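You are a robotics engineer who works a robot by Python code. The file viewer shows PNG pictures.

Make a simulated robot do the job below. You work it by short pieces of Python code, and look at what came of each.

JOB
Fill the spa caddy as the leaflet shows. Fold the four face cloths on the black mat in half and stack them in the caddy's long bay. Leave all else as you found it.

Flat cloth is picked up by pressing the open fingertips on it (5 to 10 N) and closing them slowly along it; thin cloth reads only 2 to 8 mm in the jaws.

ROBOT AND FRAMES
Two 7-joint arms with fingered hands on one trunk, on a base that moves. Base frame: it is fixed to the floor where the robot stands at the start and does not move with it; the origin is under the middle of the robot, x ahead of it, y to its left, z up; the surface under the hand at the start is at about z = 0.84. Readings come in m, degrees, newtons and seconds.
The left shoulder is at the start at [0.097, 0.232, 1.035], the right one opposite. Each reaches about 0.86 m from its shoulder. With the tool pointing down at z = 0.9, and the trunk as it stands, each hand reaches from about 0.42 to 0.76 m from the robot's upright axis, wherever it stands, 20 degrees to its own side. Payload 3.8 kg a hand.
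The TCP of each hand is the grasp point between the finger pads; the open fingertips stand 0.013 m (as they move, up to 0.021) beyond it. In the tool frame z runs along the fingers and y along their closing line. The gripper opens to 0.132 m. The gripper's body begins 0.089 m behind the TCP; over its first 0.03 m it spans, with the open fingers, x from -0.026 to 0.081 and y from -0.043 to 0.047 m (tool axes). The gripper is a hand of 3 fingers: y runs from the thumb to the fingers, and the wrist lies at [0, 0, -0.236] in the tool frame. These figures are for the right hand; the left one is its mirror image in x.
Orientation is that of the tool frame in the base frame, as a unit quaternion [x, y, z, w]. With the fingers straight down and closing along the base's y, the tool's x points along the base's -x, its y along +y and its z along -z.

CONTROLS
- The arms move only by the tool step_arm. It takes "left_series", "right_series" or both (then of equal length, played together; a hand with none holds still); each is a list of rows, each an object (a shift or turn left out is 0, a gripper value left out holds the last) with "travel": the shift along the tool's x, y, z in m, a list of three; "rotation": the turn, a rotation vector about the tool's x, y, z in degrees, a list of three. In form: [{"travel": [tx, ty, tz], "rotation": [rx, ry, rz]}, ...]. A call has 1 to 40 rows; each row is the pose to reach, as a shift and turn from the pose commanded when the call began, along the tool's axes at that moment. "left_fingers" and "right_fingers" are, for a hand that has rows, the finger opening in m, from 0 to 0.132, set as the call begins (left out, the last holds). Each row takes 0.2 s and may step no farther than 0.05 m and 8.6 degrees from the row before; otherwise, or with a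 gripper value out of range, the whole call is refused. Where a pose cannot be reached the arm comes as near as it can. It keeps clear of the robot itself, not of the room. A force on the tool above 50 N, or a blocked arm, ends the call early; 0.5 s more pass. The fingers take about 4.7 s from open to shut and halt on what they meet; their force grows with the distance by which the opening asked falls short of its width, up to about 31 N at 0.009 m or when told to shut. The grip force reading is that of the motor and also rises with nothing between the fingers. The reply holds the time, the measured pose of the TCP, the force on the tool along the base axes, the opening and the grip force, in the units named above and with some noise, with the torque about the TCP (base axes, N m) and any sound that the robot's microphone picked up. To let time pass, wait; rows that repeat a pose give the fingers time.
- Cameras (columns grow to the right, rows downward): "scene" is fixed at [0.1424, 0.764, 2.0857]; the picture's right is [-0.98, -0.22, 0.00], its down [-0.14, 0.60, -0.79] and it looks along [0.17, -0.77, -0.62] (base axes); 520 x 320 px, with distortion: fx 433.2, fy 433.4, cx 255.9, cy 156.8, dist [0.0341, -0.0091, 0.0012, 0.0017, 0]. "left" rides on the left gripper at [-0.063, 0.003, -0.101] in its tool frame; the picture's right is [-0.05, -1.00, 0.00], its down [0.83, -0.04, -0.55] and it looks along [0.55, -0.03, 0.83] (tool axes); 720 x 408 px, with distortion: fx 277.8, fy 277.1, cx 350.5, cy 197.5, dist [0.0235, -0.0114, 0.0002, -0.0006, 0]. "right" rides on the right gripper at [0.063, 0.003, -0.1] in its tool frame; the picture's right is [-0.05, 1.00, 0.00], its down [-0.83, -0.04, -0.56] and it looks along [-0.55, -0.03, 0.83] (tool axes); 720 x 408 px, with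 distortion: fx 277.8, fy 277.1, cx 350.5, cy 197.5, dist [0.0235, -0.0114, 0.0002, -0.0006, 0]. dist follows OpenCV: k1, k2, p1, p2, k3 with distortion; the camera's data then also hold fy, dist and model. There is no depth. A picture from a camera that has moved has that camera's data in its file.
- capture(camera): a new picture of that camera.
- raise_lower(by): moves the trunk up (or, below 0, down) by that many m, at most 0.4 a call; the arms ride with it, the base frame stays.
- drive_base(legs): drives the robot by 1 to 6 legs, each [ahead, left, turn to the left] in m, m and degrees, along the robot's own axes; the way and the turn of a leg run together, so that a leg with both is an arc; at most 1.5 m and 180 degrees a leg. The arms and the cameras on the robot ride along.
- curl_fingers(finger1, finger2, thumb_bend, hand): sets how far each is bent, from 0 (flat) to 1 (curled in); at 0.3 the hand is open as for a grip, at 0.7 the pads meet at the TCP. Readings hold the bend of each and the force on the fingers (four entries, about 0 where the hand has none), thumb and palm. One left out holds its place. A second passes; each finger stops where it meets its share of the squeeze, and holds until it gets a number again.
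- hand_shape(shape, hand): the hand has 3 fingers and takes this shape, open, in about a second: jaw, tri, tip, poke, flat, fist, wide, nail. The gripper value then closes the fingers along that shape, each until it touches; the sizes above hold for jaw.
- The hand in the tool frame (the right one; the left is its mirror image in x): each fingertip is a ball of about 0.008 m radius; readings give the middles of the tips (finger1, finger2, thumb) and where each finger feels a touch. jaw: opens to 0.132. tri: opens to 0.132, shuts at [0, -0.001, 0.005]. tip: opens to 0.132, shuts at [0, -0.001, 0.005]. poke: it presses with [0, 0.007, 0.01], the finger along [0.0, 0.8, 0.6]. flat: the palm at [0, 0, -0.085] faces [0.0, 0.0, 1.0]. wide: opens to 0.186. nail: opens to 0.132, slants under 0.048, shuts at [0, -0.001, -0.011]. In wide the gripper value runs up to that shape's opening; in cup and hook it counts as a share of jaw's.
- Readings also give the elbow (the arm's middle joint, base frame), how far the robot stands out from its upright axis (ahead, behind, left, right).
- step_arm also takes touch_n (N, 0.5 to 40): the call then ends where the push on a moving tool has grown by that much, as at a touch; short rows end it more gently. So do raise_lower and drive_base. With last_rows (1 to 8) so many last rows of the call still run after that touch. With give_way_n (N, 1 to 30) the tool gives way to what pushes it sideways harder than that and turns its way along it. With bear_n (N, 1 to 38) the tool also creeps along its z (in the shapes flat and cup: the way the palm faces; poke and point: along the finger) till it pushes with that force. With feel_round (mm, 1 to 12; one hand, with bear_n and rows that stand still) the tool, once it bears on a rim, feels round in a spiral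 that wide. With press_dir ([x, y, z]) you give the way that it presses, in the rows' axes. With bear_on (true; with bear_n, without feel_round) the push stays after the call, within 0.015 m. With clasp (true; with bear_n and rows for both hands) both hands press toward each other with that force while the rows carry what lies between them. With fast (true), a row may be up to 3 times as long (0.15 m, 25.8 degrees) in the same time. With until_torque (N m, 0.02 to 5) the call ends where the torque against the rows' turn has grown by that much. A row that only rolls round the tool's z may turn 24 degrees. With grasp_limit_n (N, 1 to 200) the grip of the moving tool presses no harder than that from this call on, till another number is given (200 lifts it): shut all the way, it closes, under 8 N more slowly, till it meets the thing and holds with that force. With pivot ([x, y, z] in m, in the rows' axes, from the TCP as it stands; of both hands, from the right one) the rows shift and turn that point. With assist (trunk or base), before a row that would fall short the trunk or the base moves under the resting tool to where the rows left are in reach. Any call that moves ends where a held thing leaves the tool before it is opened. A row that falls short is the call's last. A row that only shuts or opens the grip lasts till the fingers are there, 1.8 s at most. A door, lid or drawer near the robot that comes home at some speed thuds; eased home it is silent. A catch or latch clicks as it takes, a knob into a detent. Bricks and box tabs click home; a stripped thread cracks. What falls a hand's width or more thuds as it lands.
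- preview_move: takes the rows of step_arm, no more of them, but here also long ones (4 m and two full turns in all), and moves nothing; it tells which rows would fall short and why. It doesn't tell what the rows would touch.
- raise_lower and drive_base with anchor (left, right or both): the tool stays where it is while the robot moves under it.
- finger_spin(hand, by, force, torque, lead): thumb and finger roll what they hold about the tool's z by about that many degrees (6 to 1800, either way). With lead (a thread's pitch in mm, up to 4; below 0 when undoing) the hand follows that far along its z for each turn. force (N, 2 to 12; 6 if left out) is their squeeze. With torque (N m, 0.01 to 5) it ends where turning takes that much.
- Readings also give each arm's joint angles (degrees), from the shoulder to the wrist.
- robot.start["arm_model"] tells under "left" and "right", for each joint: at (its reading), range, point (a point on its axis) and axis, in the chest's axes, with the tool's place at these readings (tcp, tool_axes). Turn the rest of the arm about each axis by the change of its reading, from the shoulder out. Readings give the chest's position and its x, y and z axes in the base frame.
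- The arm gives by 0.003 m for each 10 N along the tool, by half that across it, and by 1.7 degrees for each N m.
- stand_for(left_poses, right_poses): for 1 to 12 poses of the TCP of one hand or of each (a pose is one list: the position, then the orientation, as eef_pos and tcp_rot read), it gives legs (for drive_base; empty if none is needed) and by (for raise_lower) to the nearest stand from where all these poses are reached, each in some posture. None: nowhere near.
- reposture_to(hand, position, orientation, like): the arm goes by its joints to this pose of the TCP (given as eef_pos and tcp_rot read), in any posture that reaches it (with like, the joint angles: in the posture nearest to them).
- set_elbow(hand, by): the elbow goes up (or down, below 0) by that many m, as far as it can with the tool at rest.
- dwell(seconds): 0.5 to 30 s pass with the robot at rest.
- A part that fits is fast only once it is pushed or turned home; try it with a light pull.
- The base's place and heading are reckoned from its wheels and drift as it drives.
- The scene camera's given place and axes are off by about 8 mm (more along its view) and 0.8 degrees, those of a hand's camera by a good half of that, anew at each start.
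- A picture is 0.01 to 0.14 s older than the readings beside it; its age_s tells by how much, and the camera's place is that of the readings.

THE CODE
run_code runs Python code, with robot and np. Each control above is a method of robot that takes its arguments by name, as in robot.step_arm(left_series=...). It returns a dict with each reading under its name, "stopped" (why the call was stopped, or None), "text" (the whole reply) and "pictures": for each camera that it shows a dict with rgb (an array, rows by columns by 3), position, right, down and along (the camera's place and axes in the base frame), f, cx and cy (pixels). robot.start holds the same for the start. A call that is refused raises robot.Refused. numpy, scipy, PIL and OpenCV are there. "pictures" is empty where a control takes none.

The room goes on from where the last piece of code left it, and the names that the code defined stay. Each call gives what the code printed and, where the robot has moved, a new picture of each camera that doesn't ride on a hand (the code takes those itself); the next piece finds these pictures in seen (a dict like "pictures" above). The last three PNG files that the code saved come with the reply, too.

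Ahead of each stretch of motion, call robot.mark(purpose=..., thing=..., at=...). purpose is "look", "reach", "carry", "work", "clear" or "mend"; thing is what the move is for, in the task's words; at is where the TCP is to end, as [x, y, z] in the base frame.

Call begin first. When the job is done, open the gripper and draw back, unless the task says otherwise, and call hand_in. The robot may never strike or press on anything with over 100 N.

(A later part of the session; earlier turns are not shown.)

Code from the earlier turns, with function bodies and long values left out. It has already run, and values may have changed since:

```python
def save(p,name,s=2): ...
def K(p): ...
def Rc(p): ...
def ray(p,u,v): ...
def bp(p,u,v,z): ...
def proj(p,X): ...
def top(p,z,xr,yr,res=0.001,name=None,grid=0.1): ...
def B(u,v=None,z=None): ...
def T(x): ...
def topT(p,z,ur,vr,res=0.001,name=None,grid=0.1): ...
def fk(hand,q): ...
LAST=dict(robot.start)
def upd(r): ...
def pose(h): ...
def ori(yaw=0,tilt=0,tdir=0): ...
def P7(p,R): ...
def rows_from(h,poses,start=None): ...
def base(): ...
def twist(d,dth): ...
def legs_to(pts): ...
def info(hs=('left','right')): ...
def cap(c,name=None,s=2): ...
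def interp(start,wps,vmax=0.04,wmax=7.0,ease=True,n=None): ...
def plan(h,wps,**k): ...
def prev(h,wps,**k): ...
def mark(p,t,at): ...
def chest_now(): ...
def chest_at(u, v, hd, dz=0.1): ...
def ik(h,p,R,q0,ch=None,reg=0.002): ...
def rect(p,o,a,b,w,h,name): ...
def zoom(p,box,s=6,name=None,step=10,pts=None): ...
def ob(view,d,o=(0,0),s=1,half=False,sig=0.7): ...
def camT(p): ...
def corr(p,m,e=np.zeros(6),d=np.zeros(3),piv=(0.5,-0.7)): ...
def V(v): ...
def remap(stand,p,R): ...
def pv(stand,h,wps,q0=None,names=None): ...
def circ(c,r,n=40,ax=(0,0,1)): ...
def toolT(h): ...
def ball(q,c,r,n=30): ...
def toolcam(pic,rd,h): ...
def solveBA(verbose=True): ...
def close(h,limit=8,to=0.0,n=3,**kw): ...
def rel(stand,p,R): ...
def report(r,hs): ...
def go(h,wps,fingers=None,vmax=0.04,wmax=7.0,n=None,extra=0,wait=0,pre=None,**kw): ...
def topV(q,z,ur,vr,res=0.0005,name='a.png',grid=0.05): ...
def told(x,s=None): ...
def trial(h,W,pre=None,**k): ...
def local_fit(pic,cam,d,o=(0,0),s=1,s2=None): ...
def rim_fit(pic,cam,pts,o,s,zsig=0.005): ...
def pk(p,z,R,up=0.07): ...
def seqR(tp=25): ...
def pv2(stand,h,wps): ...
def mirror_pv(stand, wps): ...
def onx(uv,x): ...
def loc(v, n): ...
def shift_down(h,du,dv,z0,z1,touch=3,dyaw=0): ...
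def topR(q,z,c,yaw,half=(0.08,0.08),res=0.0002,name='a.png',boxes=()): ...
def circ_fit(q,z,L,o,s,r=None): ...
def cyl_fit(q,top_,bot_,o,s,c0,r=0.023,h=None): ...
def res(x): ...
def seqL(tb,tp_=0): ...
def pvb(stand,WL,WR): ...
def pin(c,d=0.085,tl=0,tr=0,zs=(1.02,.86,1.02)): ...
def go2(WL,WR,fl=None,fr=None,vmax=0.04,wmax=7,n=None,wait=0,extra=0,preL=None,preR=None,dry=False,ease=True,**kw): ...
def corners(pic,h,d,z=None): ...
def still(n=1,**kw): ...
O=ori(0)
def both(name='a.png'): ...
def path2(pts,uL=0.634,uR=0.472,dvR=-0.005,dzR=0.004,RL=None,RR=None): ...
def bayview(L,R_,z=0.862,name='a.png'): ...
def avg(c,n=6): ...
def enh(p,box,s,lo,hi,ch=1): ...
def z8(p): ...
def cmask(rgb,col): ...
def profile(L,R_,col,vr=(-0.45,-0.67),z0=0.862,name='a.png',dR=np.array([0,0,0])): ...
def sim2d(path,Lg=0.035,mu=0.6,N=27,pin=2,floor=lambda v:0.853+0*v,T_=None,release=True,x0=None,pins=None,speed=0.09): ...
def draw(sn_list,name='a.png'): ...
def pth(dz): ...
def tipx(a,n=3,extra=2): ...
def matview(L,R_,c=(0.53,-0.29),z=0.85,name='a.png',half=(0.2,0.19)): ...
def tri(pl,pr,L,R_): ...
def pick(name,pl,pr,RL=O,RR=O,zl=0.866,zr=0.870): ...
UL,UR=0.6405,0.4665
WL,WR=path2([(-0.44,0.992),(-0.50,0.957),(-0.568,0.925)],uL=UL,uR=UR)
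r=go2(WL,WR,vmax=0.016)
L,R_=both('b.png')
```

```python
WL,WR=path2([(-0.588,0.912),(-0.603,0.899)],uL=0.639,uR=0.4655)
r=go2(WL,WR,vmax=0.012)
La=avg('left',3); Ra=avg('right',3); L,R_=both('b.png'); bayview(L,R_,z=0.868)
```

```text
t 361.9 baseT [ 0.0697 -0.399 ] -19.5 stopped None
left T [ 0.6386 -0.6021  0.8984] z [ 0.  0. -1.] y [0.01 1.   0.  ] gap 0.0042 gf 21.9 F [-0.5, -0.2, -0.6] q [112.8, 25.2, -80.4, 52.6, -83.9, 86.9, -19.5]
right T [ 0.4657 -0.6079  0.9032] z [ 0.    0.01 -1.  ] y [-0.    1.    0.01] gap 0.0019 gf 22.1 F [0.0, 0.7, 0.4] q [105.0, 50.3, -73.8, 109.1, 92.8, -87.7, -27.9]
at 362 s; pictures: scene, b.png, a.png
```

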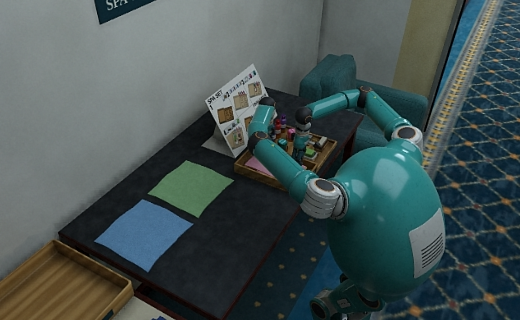

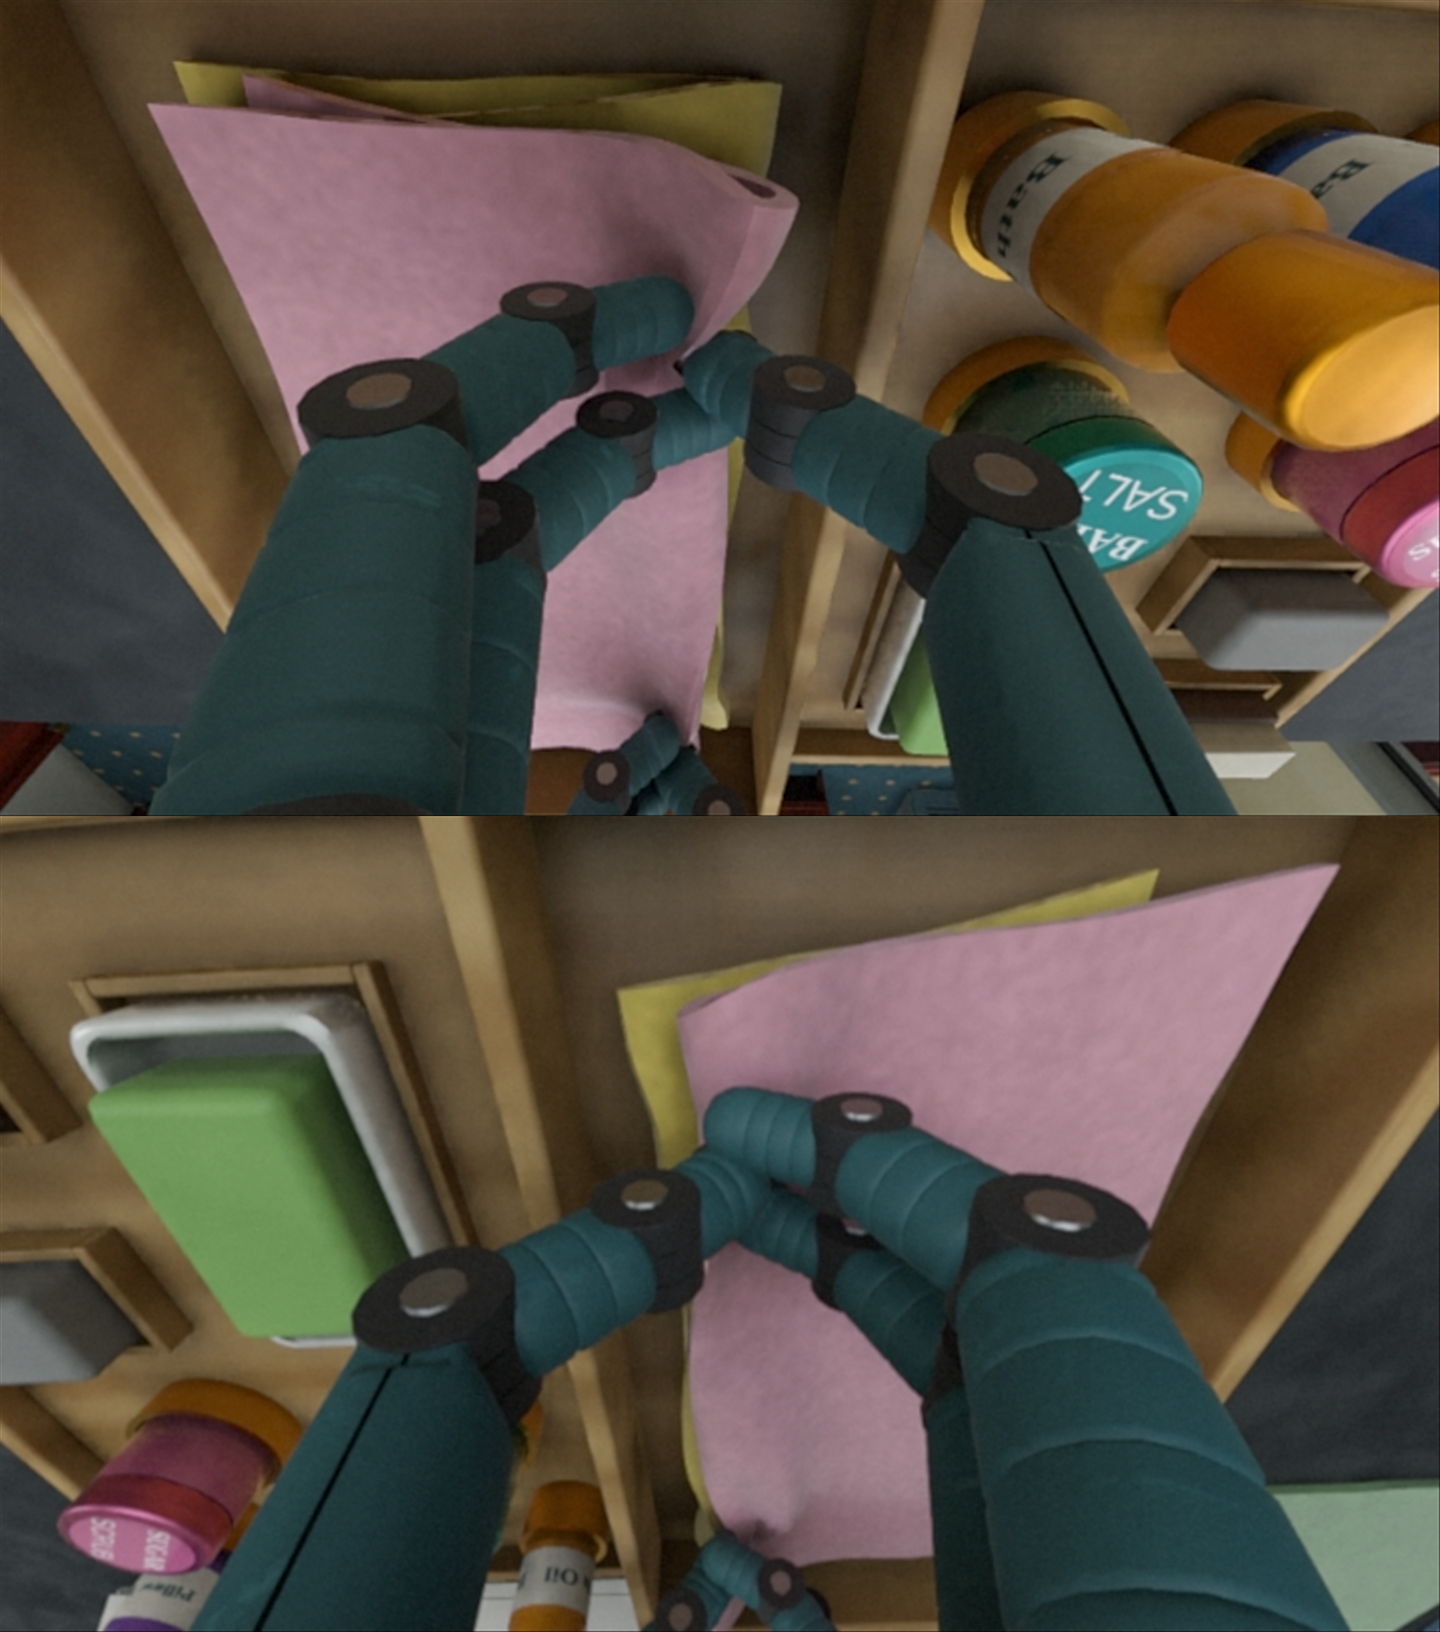

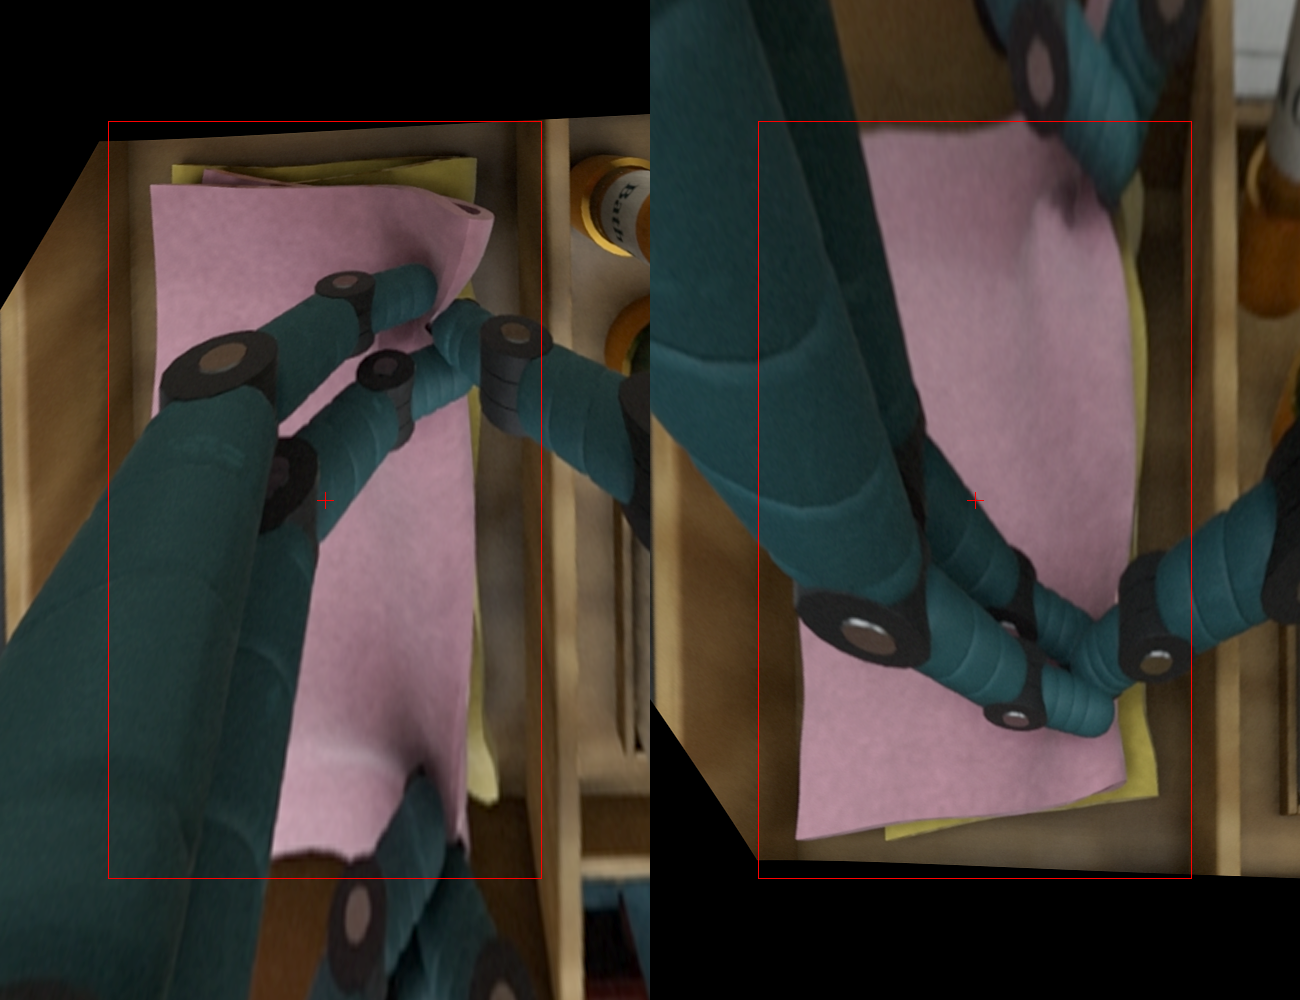

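```python
mark('clear','pink face cloth',(UL,-0.53,1.0))
WL,WR=path2([(-0.588,0.95),(-0.53,1.0)],uL=0.64,uR=0.466); pL,pR=path2([(-0.600,0.92)],uL=0.639,uR=0.4655)
r=go2(WL,WR,fl=0.022,fr=0.022,wait=3,preL=pL,preR=pR,vmax=0.025)
La=avg('left'); Ra=avg('right'); L,R_=both('b.png'); bayview(L,R_,z=0.868); out=profile(La,Ra,'pink',name='c.png',z0=0.868)
for stg in [(0.18,-0.28,-20),(0.18,-0.30,-20),(0.175,-0.28,-15)]:
  for tl in (0,6,10):
    RLg=ori(0,tl,0)
    WL=[((0.899,-0.27,0.96),RLg),((0.899,-0.27,0.856),RLg),((0.895,-0.27,0.95),RLg),((0.85,-0.28,1.03),O)]
    WR=[((0.723,-0.27,0.96),O),((0.723,-0.27,0.86),O),((0.72,-0.27,0.95),O),((0.675,-0.28,1.03),O)]
    print(stg,tl,pvb(stg,WL,WR))
```

```text
t 365.4 baseT [ 0.0697 -0.399 ] -19.5 stopped None
left T [ 0.6406 -0.5306  1.0001] z [ 0. -0. -1.] y [-0.  1. -0.] gap 0.0218 gf 0.0 F [-0.4, -0.4, -0.5] q [117.8, 40.8, -76.6, 68.3, -79.3, 95.1, -16.5]
right T [ 0.4654 -0.5341  1.0039] z [-0.   -0.01 -1.  ] y [-0.    1.   -0.01] gap 0.0225 gf 0.2 F [0.0, 0.4, 0.0] q [117.2, 40.7, -68.9, 102.5, 102.9, -96.0, -20.9]
(0.18, -0.28, -20) 0 every row is in reach
(0.18, -0.28, -20) 6 every row is in reach
(0.18, -0.28, -20) 10 every row is in reach
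(0.18, -0.3, -20) 0 every row is in reach
(0.18, -0.3, -20) 6 every row is in reach
(0.18, -0.3, -20) 10 every row is in reach
(0.175, -0.28, -15) 0 left hand would fall short: row 1, 2 (row 1: the arm would meet the other arm; short by 0.014 m and 0.0 degrees; another posture of the arm reaches th | right hand would fall short: row 1, 2 (row 1: the arm would meet the other arm; short by 0.01 m and 0.0 degrees; the last pose is in reach with the tr
(0.175, -0.28, -15) 6 every row is in reach
(0.175, -0.28, -15) 10 every row is in reach
at 365 s; pictures: scene, b.png, a.png, c.png
```

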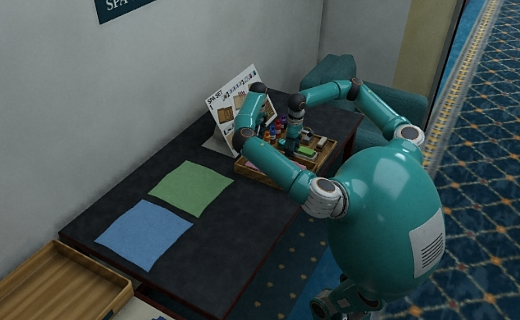

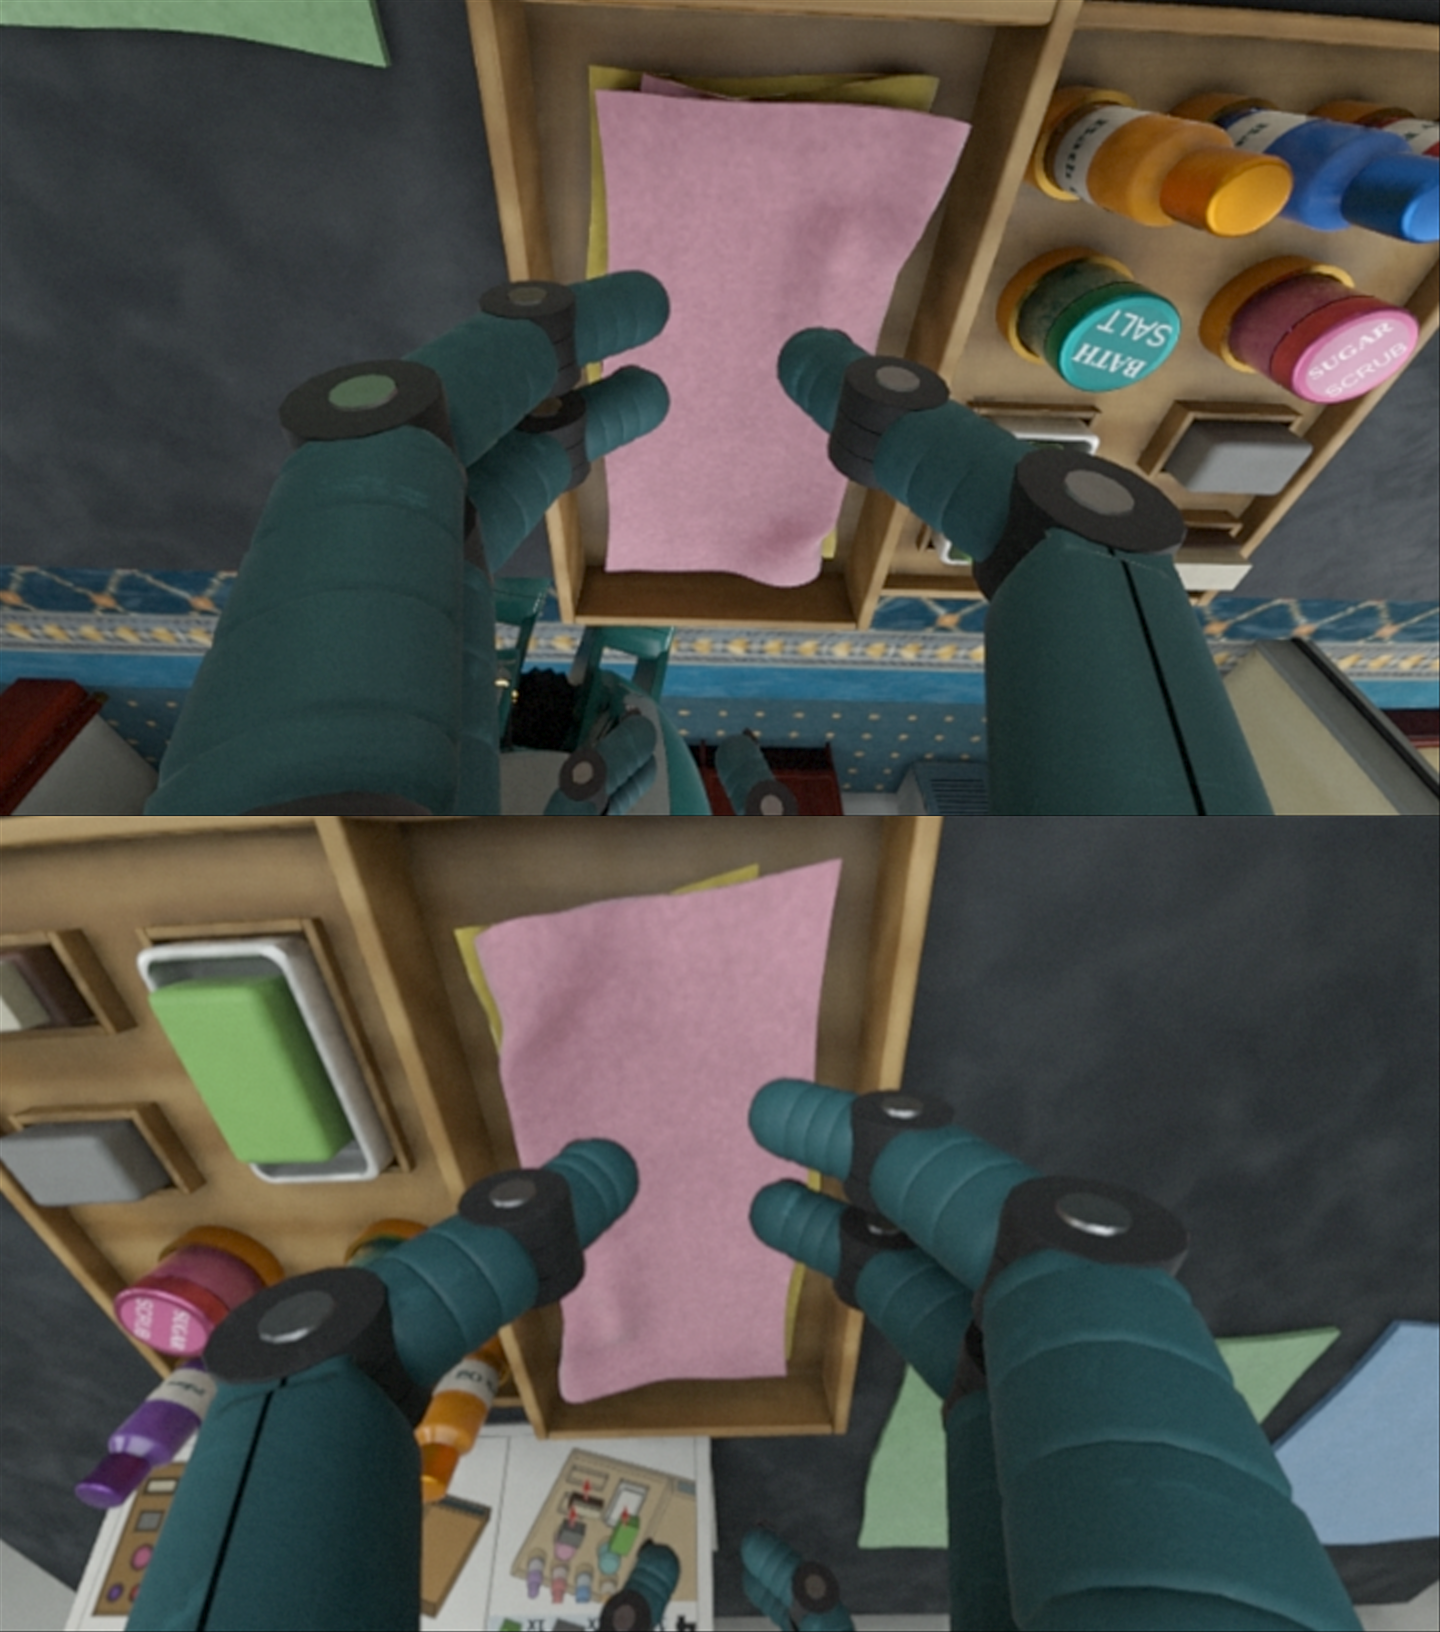

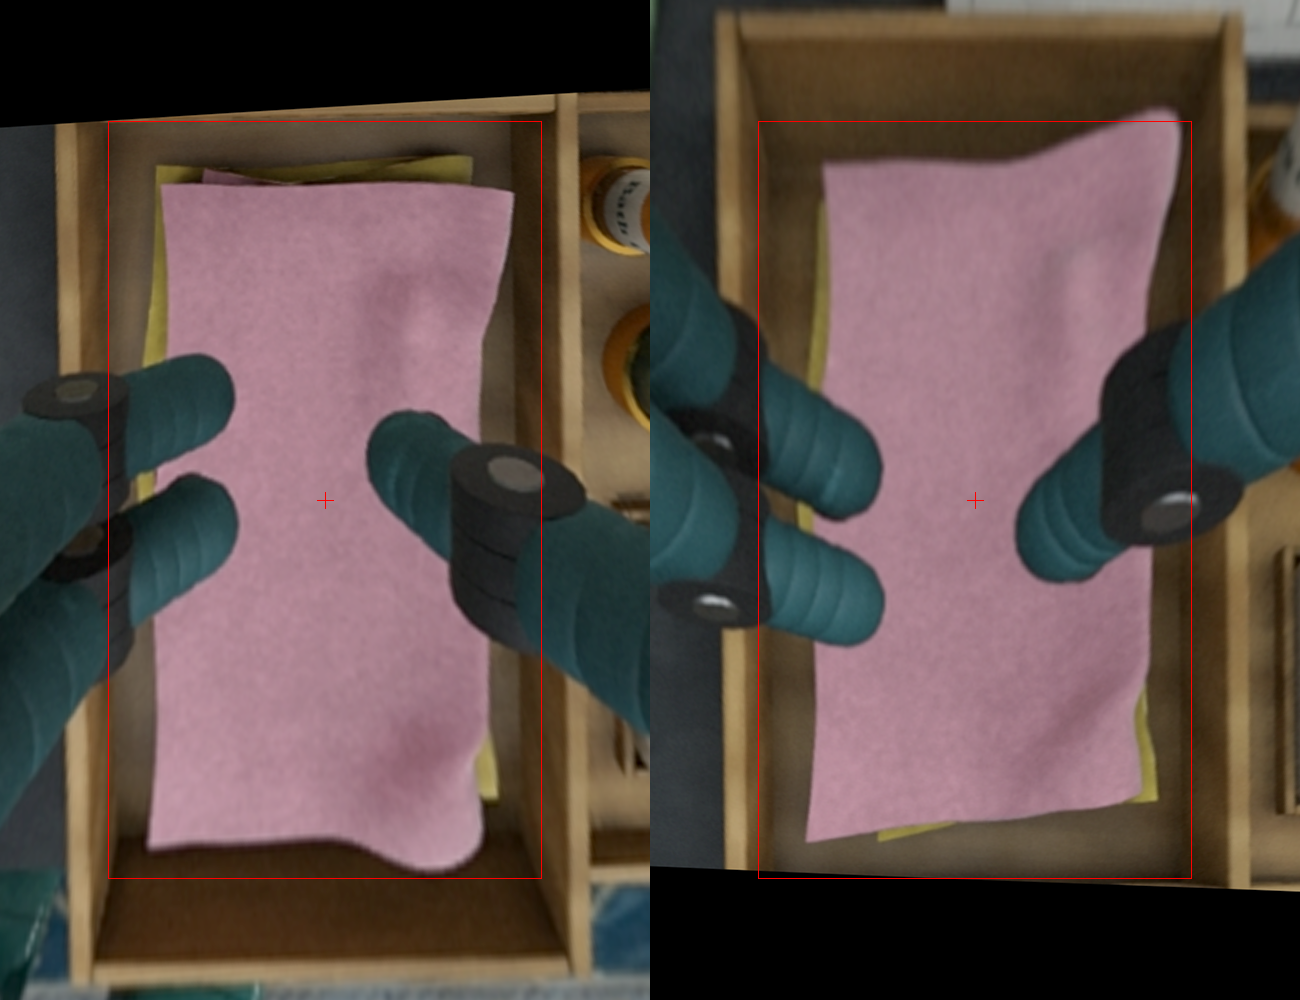

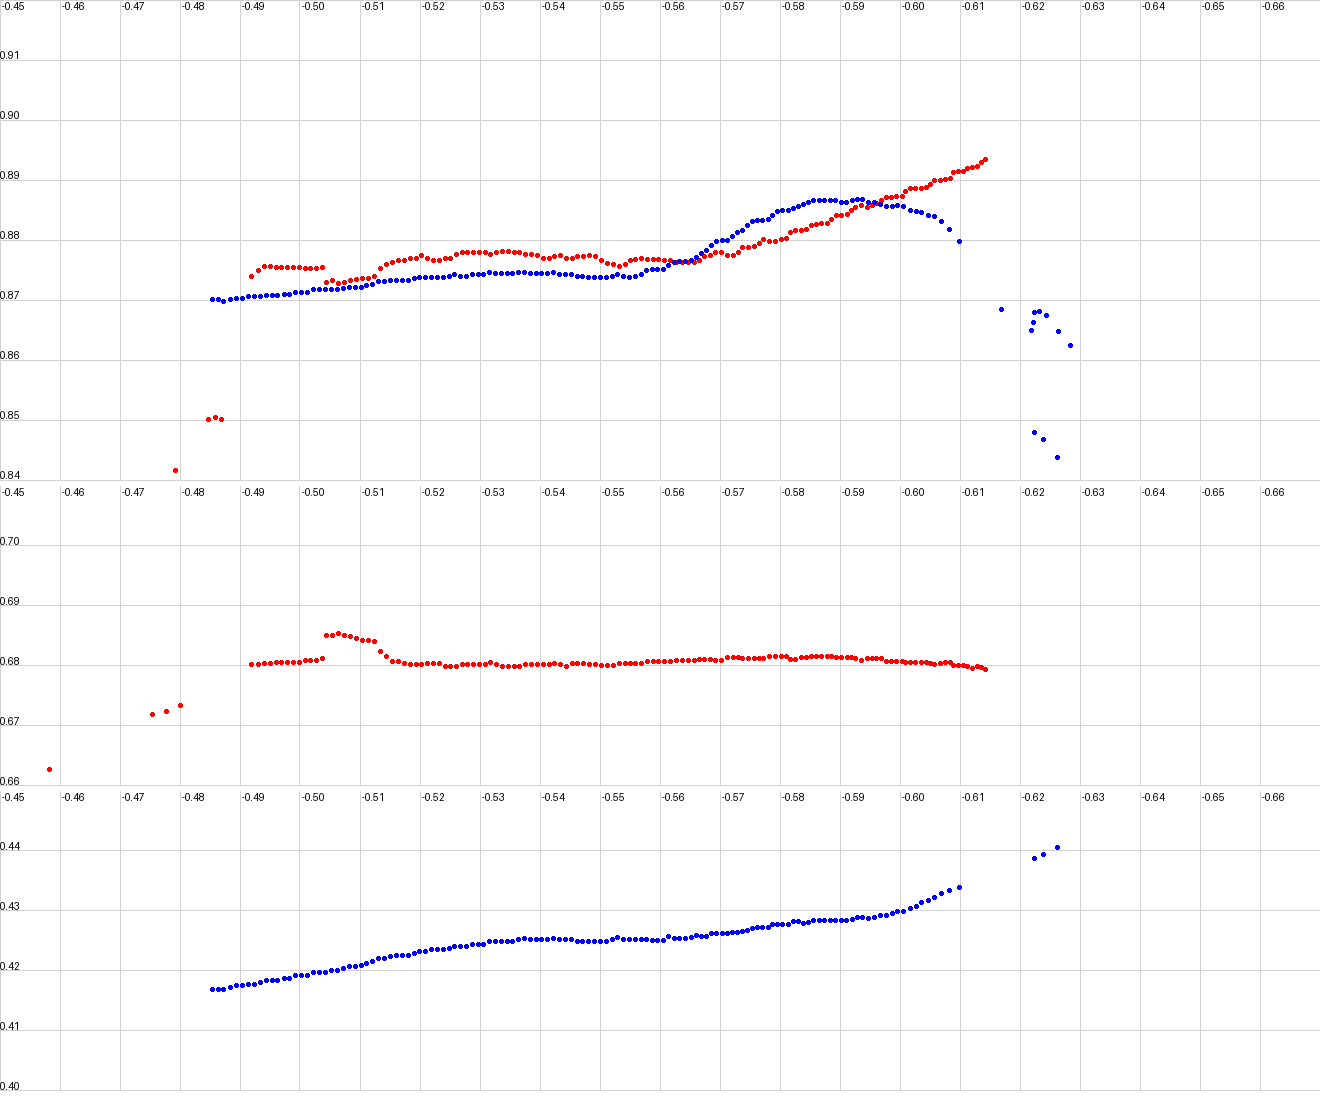

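```python
mark('reach','green face cloth',(0.899,-0.27,0.858))
r=upd(robot.drive_base(legs=legs_to([(0.176,-0.295,-20)]))); report(r,['left','right'])
WL=[((0.86,-0.31,0.99),O),((0.897,-0.272,0.955),O)]; WR=[((0.685,-0.313,0.994),O),((0.722,-0.275,0.959),O)]
t=go2(WL,WR,vmax=0.035,dry=True); print(t[:400])
if 'would fall short' not in t:
    r=go2(WL,WR,fl=0.042,fr=0.042,vmax=0.035)
    L,R_=both('b.png'); matview(L,R_,c=(0.811,-0.28),half=(0.17,0.17))
```

```text
t 367.6 baseT [ 0.1782 -0.2948] -20.0 stopped None
left T [ 0.7451 -0.433   0.9997] z [ 0. -0. -1.] y [ 0.01  1.   -0.  ] gap 0.0218 gf 0.0 F [-0.5, -0.1, -0.7] q [117.8, 40.7, -76.6, 68.2, -79.3, 95.1, -16.5]
right T [ 0.57   -0.4348  1.0037] z [-0.   -0.01 -1.  ] y [ 0.01  1.   -0.01] gap 0.0225 gf 0.1 F [-0.3, -0.1, 0.0] q [117.2, 40.8, -68.9, 102.5, 102.9, -96.0, -21.0]
every row is in reach
left fingertips at the last pose, as now bent (base frame): [[0.798, -0.502, 0.95], [0.775, -0.495, 0.95], [0.776, -0.537, 0.951]]
right fingertips at the last pose, as now bent (base frame): [[0.607, -0.448, 0.954], [0.63, -0.455, 0.954], [0.608, -0.489, 0.955]]
t 369.9 baseT [ 0.1784 -0.2946] -20.0 stopped None
left T [ 0.8966 -0.2724  0.9546] z [-0.  0. -1.] y [-0.  1.  0.] gap 0.0405 gf 0.0 F [-0.6, -0.9, -0.7] q [110.2, 47.0, -78.1, 40.7, -83.6, 93.5, -51.9]
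right T [ 0.7214 -0.2756  0.9584] z [ 0. -0. -1.] y [-0.  1. -0.] gap 0.042 gf 0.0 F [-0.6, 0.3, 0.2] q [126.8, -9.2, -73.1, 19.6, 95.9, -94.1, -54.8]
at 370 s; pictures: scene, b.png, a.png
```

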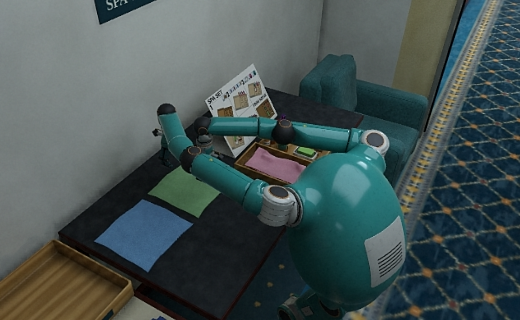

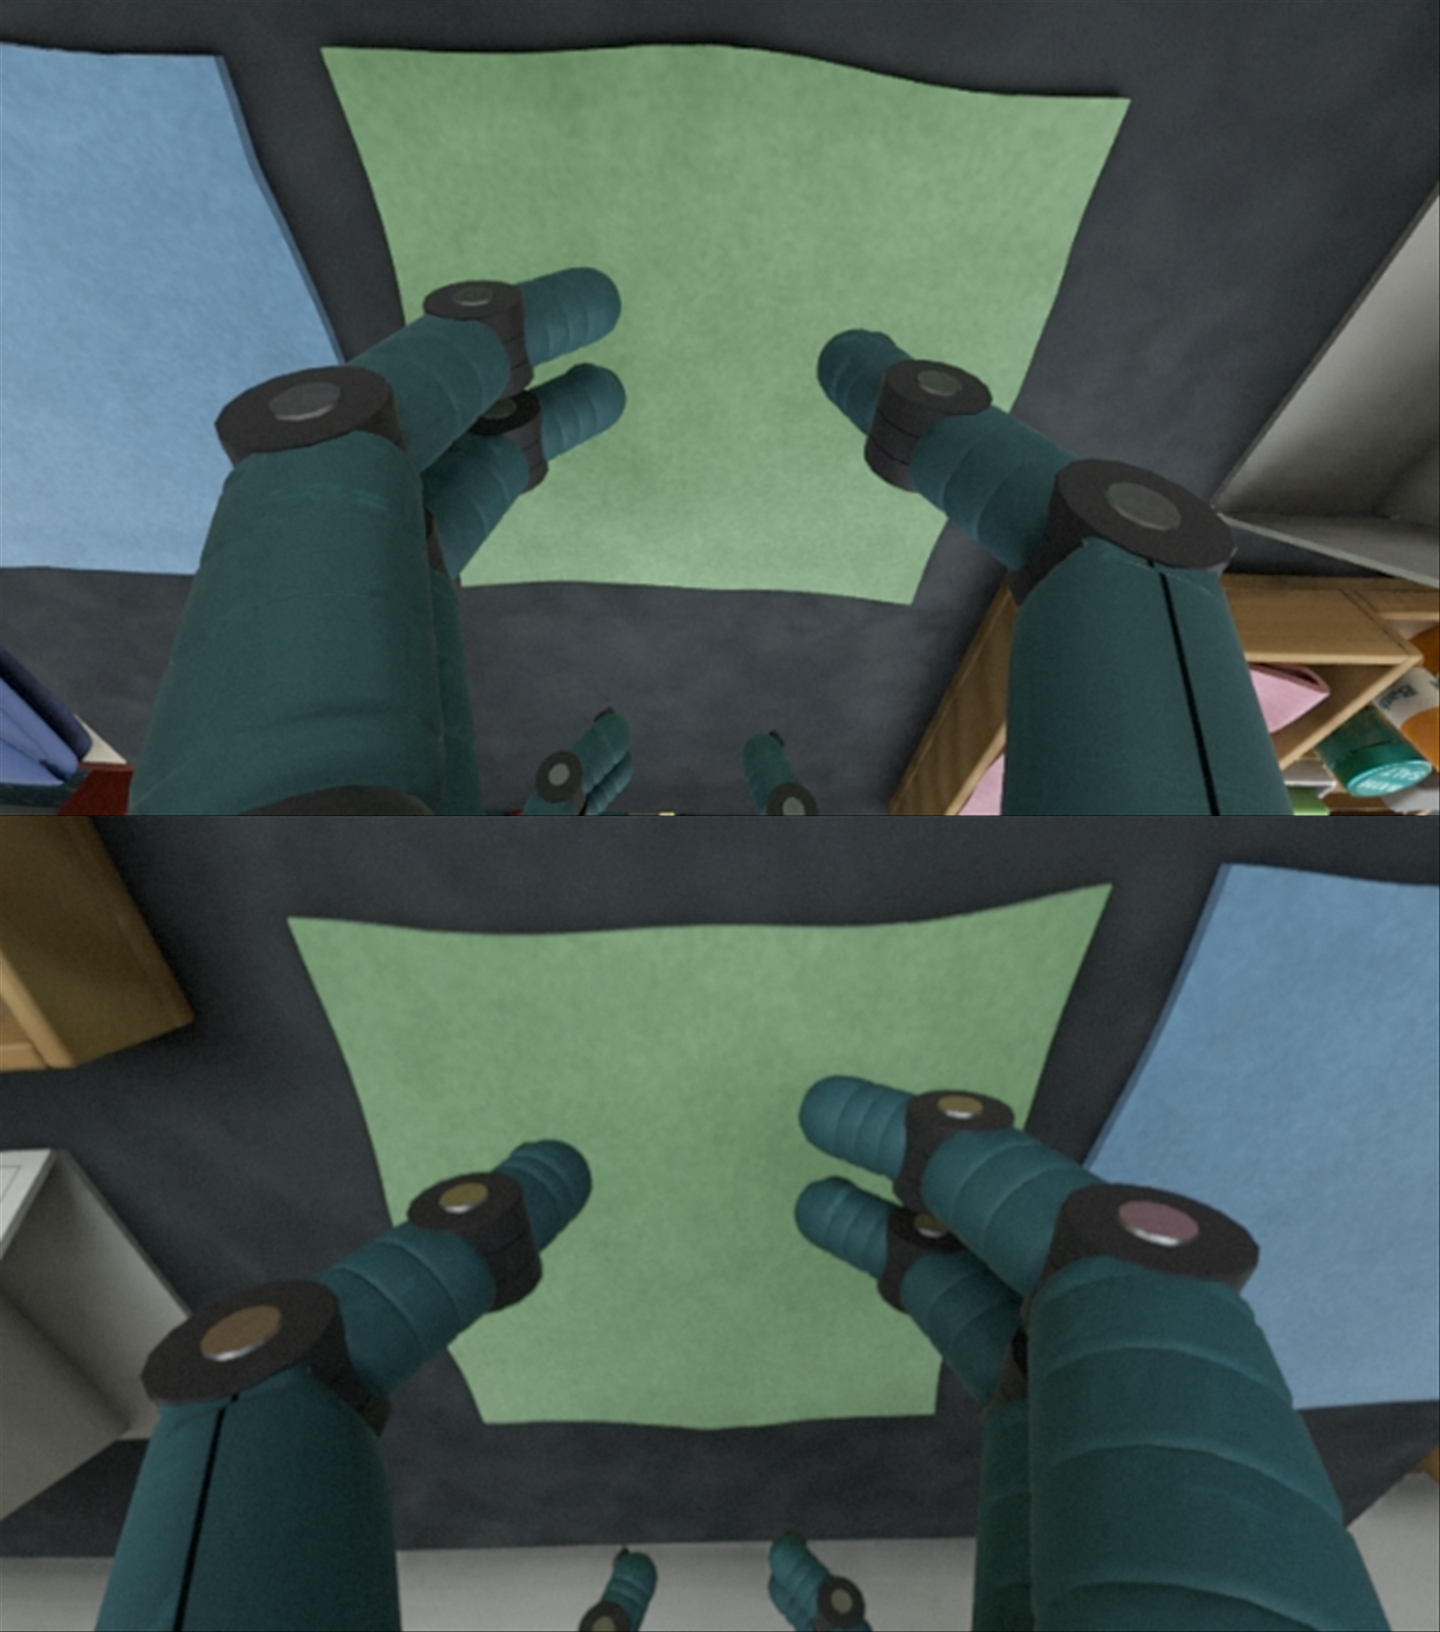

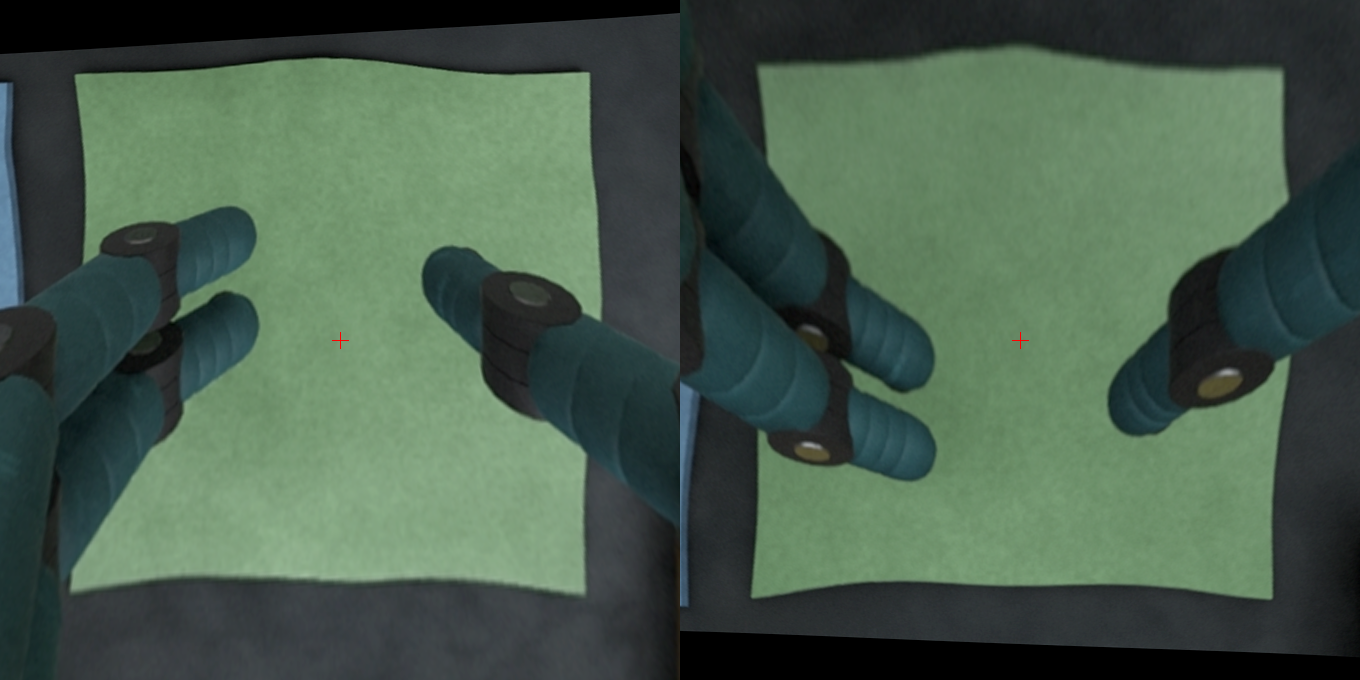

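```python
import inspect
print(pose('left'), pose('right'))
```

```text
(array([ 0.7814, -0.5172,  0.9546]), array([[-0.9591,  0.283 , -0.0017],
       [ 0.283 ,  0.9591,  0.0023],
       [ 0.0023,  0.0017, -1.    ]])) (array([ 0.6126, -0.4702,  0.9584]), array([[-0.9591,  0.283 ,  0.0017],
       [ 0.283 ,  0.9591, -0.0023],
       [-0.0023, -0.0017, -1.    ]]))
at 370 s; pictures: none, as the robot has not moved
```

```python
def pick(name,pl,pr,RL=O,RR=O,zl=0.866,zr=0.870,gap=0.042):
    mark('reach',name,(pl[0],pl[1],0.858))
    go2([((pl[0],pl[1],0.90),RL),((pl[0],pl[1],zl),RL)],[((pr[0],pr[1],0.904),RR),((pr[0],pr[1],zr),RR)],fl=gap,fr=gap,vmax=0.02)
    mark('work',name,(pl[0],pl[1],0.858))
    r=still(5,bear_n=7); print(r['left_wrist_torque'],r['right_wrist_torque'])
    r=still(9,left_fingers=0.0,right_fingers=0.0,bear_n=7,grasp_limit_n=22); print(r['left_fingertips'],r['right_fingertips'])
    return both('a.png')
print(go2([((0.903,-0.267,0.90),O),((0.903,-0.267,0.856),O)],[((0.728,-0.267,0.904),O),((0.728,-0.267,0.858),O)],vmax=0.02,dry=True))
```

```text
right hand would fall short: row 3, 4, 5, 6, 7 (row 3: the arm is stretched; short by 0.018 m and 0.0 degrees; the last pose is in reach with the trunk moved by -0.05 m; with assist the robot looks for a place from which the rows are in reach)
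left fingertips at the last pose, as now bent (base frame): [[0.809, -0.489, 0.852], [0.786, -0.483, 0.852], [0.781, -0.542, 0.853]]
right fingertips at the last pose, as now bent (base frame): [[0.619, -0.432, 0.853], [0.642, -0.439, 0.853], [0.613, -0.492, 0.854]]
at 370 s; pictures: scene
```

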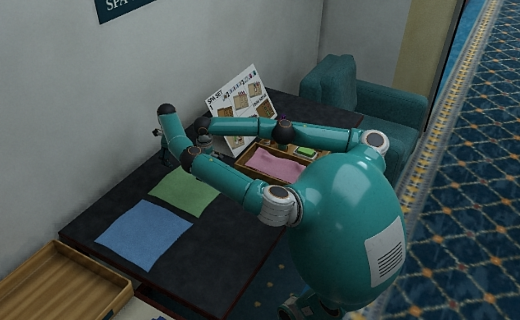

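```python
for uR,vR,tl in [(0.722,-0.267,0),(0.715,-0.267,0),(0.722,-0.272,0),(0.728,-0.267,3),(0.728,-0.267,5),(0.728,-0.267,-3)]:
    Rr=ori(0,tl,0)
    t=go2([((0.903,-0.267,0.90),O),((0.903,-0.267,0.856),O)],[((uR,vR,0.904),Rr),((uR,vR,0.858),Rr)],vmax=0.02,dry=True)
    print(uR,vR,tl,t.split('\n')[0][:170])
print(ori(0,5,0)); print(O)
print(LAST['text'])
```

```text
0.722 -0.267 0 right hand would fall short: row 7 (row 7: the arm is stretched; short by 0.007 m and 0.0 degrees; the last pose is in reach with the trunk moved by -0.05 m; with assist 
0.715 -0.267 0 every row is in reach
0.722 -0.272 0 every row is in reach
0.728 -0.267 3 every row is in reach
0.728 -0.267 5 every row is in reach
0.728 -0.267 -3 right hand would fall short: row 2, 3, 4, 5, 6, 7 (row 2: the arm is stretched; short by 0.017 m and 1.0 degrees; the last pose is in reach with the trunk moved by -0.1 m
[[-0.9547  0.2857  0.0835]
 [ 0.2846  0.9583 -0.0249]
 [-0.0872  0.     -0.9962]]
[[-0.9583  0.2857  0.    ]
 [ 0.2857  0.9583  0.    ]
 [ 0.      0.     -1.    ]]
time: 369.9
left_eef_pos: [0.7814, -0.5172, 0.9546]
left_tcp_rot: [0.143, 0.99, 0.001, -0.001]
left_contact_force: [-0.6, -0.9, -0.7]
left_wrist_torque: [0.14, -0.1, -0.01]
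left_finger_gap: 0.0405
left_grasp_force: 0.0
left_shape: jaw
left_bend: [0.57, 0.57, 0.58]
left_finger forces: [0.0, 0.0, 0.1, 0.0, 0.0, 0.0]
left_fingertips: [[-0.0126, 0.0297, 0.005], [0.0123, 0.0288, 0.0049], [-0.0006, -0.0301, 0.0045]]
left_joint angles: [110.2, 47.0, -78.1, 40.7, -83.6, 93.5, -51.9]
left_elbow: [0.586, -0.2931, 1.1703]
right_eef_pos: [0.6126, -0.4702, 0.9584]
right_tcp_rot: [0.143, 0.99, -0.001, 0.001]
right_contact_force: [-0.6, 0.3, 0.2]
right_wrist_torque: [-0.05, -0.1, 0.01]
right_finger_gap: 0.042
right_grasp_force: 0.0
right_shape: jaw
right_bend: [0.57, 0.57, 0.57]
right_finger forces: [0.1, 0.0, 0.0, 0.0, 0.1, 0.0]
right_fingertips: [[0.0119, 0.0291, 0.0042], [-0.0121, 0.0279, 0.0049], [-0.0001, -0.0297, 0.0046]]
right_joint angles: [126.8, -9.2, -73.1, 19.6, 95.9, -94.1, -54.8]
right_elbow: [0.3218, -0.537, 1.1712]
left joints allow a turn about the tool's z of: [120.0, -220.0]
right joints allow a turn about the tool's z of: [230.0, -110.0]
trunk travel left (down, up): [-0.421, 0.06]
robot x, y, heading: [0.0868, -0.3333, -36.6]
stands out: [0.75, 0.28, 0.39, 0.32]
chest position: [0.1044, -0.3473, 1.1236]
chest axes: [[0.749, -0.56, -0.3542], [0.5988, 0.8009, 0.0], [0.2836, -0.2121, 0.9352]]
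stops so far: 1
at 370 s; pictures: scene
```

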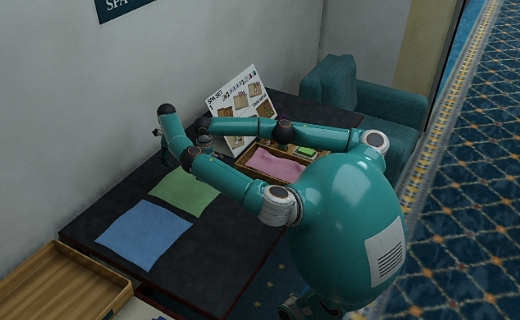

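```python
R4=ori(0,4,0)
L,R_=pick('green face cloth',(0.904,-0.267),(0.729,-0.267),O,R4,gap=0.040)
```

```text
t 371.6 baseT [ 0.1784 -0.2945] -20.0 stopped None
left T [ 0.9039 -0.2669  0.8666] z [ 0. -0. -1.] y [-0.  1. -0.] gap 0.0395 gf 0.0 F [-0.5, -0.3, -0.4] q [102.4, 44.6, -78.6, 38.9, -84.9, 85.0, -53.5]
right T [ 0.7295 -0.2664  0.8704] z [ 0.06  0.01 -1.  ] y [-0.    1.    0.01] gap 0.0401 gf 0.1 F [0.0, 0.5, 0.0] q [117.2, -9.3, -76.0, 27.4, 89.2, -83.8, -49.4]
t 373.1 baseT [ 0.1784 -0.2946] -20.0 stopped None
left T [ 0.9042 -0.2663  0.8582] z [ 0. -0. -1.] y [-0.  1. -0.] gap 0.0414 gf 0.0 F [-0.1, -0.4, 7.4] q [101.7, 44.0, -78.7, 38.2, -85.1, 84.1, -53.8]
right T [ 0.7297 -0.2666  0.8623] z [ 0.07  0.01 -1.  ] y [-0.    1.    0.01] gap 0.0407 gf 0.0 F [0.9, 0.8, 6.6] q [116.4, -10.0, -76.0, 26.3, 88.7, -83.0, -50.0]
[0.2, -0.09, -0.02] [-0.06, 0.01, -0.01]
t 377.1 baseT [ 0.1784 -0.2946] -20.0 stopped None
left T [ 0.904  -0.2653  0.8566] z [ 0.01  0.   -1.  ] y [-0.  1.  0.] gap 0.0111 gf 22.2 F [-2.4, 3.1, 6.6] q [101.6, 43.8, -78.7, 37.8, -85.2, 84.2, -53.8]
right T [ 0.7299 -0.2652  0.8606] z [ 0.07  0.01 -1.  ] y [-0.    1.    0.01] gap 0.0111 gf 22.1 F [0.6, 2.0, 7.9] q [116.3, -10.6, -75.9, 25.0, 88.6, -82.8, -50.7]
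[[-0.0114, 0.0162, 0.0048], [0.0117, 0.015, 0.0038], [0.0002, -0.0004, -0.0003]] [[0.0115, 0.02, 0.003], [-0.0116, 0.0164, 0.004], [-0.0004, 0.0003, -0.0002]]
at 377 s; pictures: scene, a.png
```

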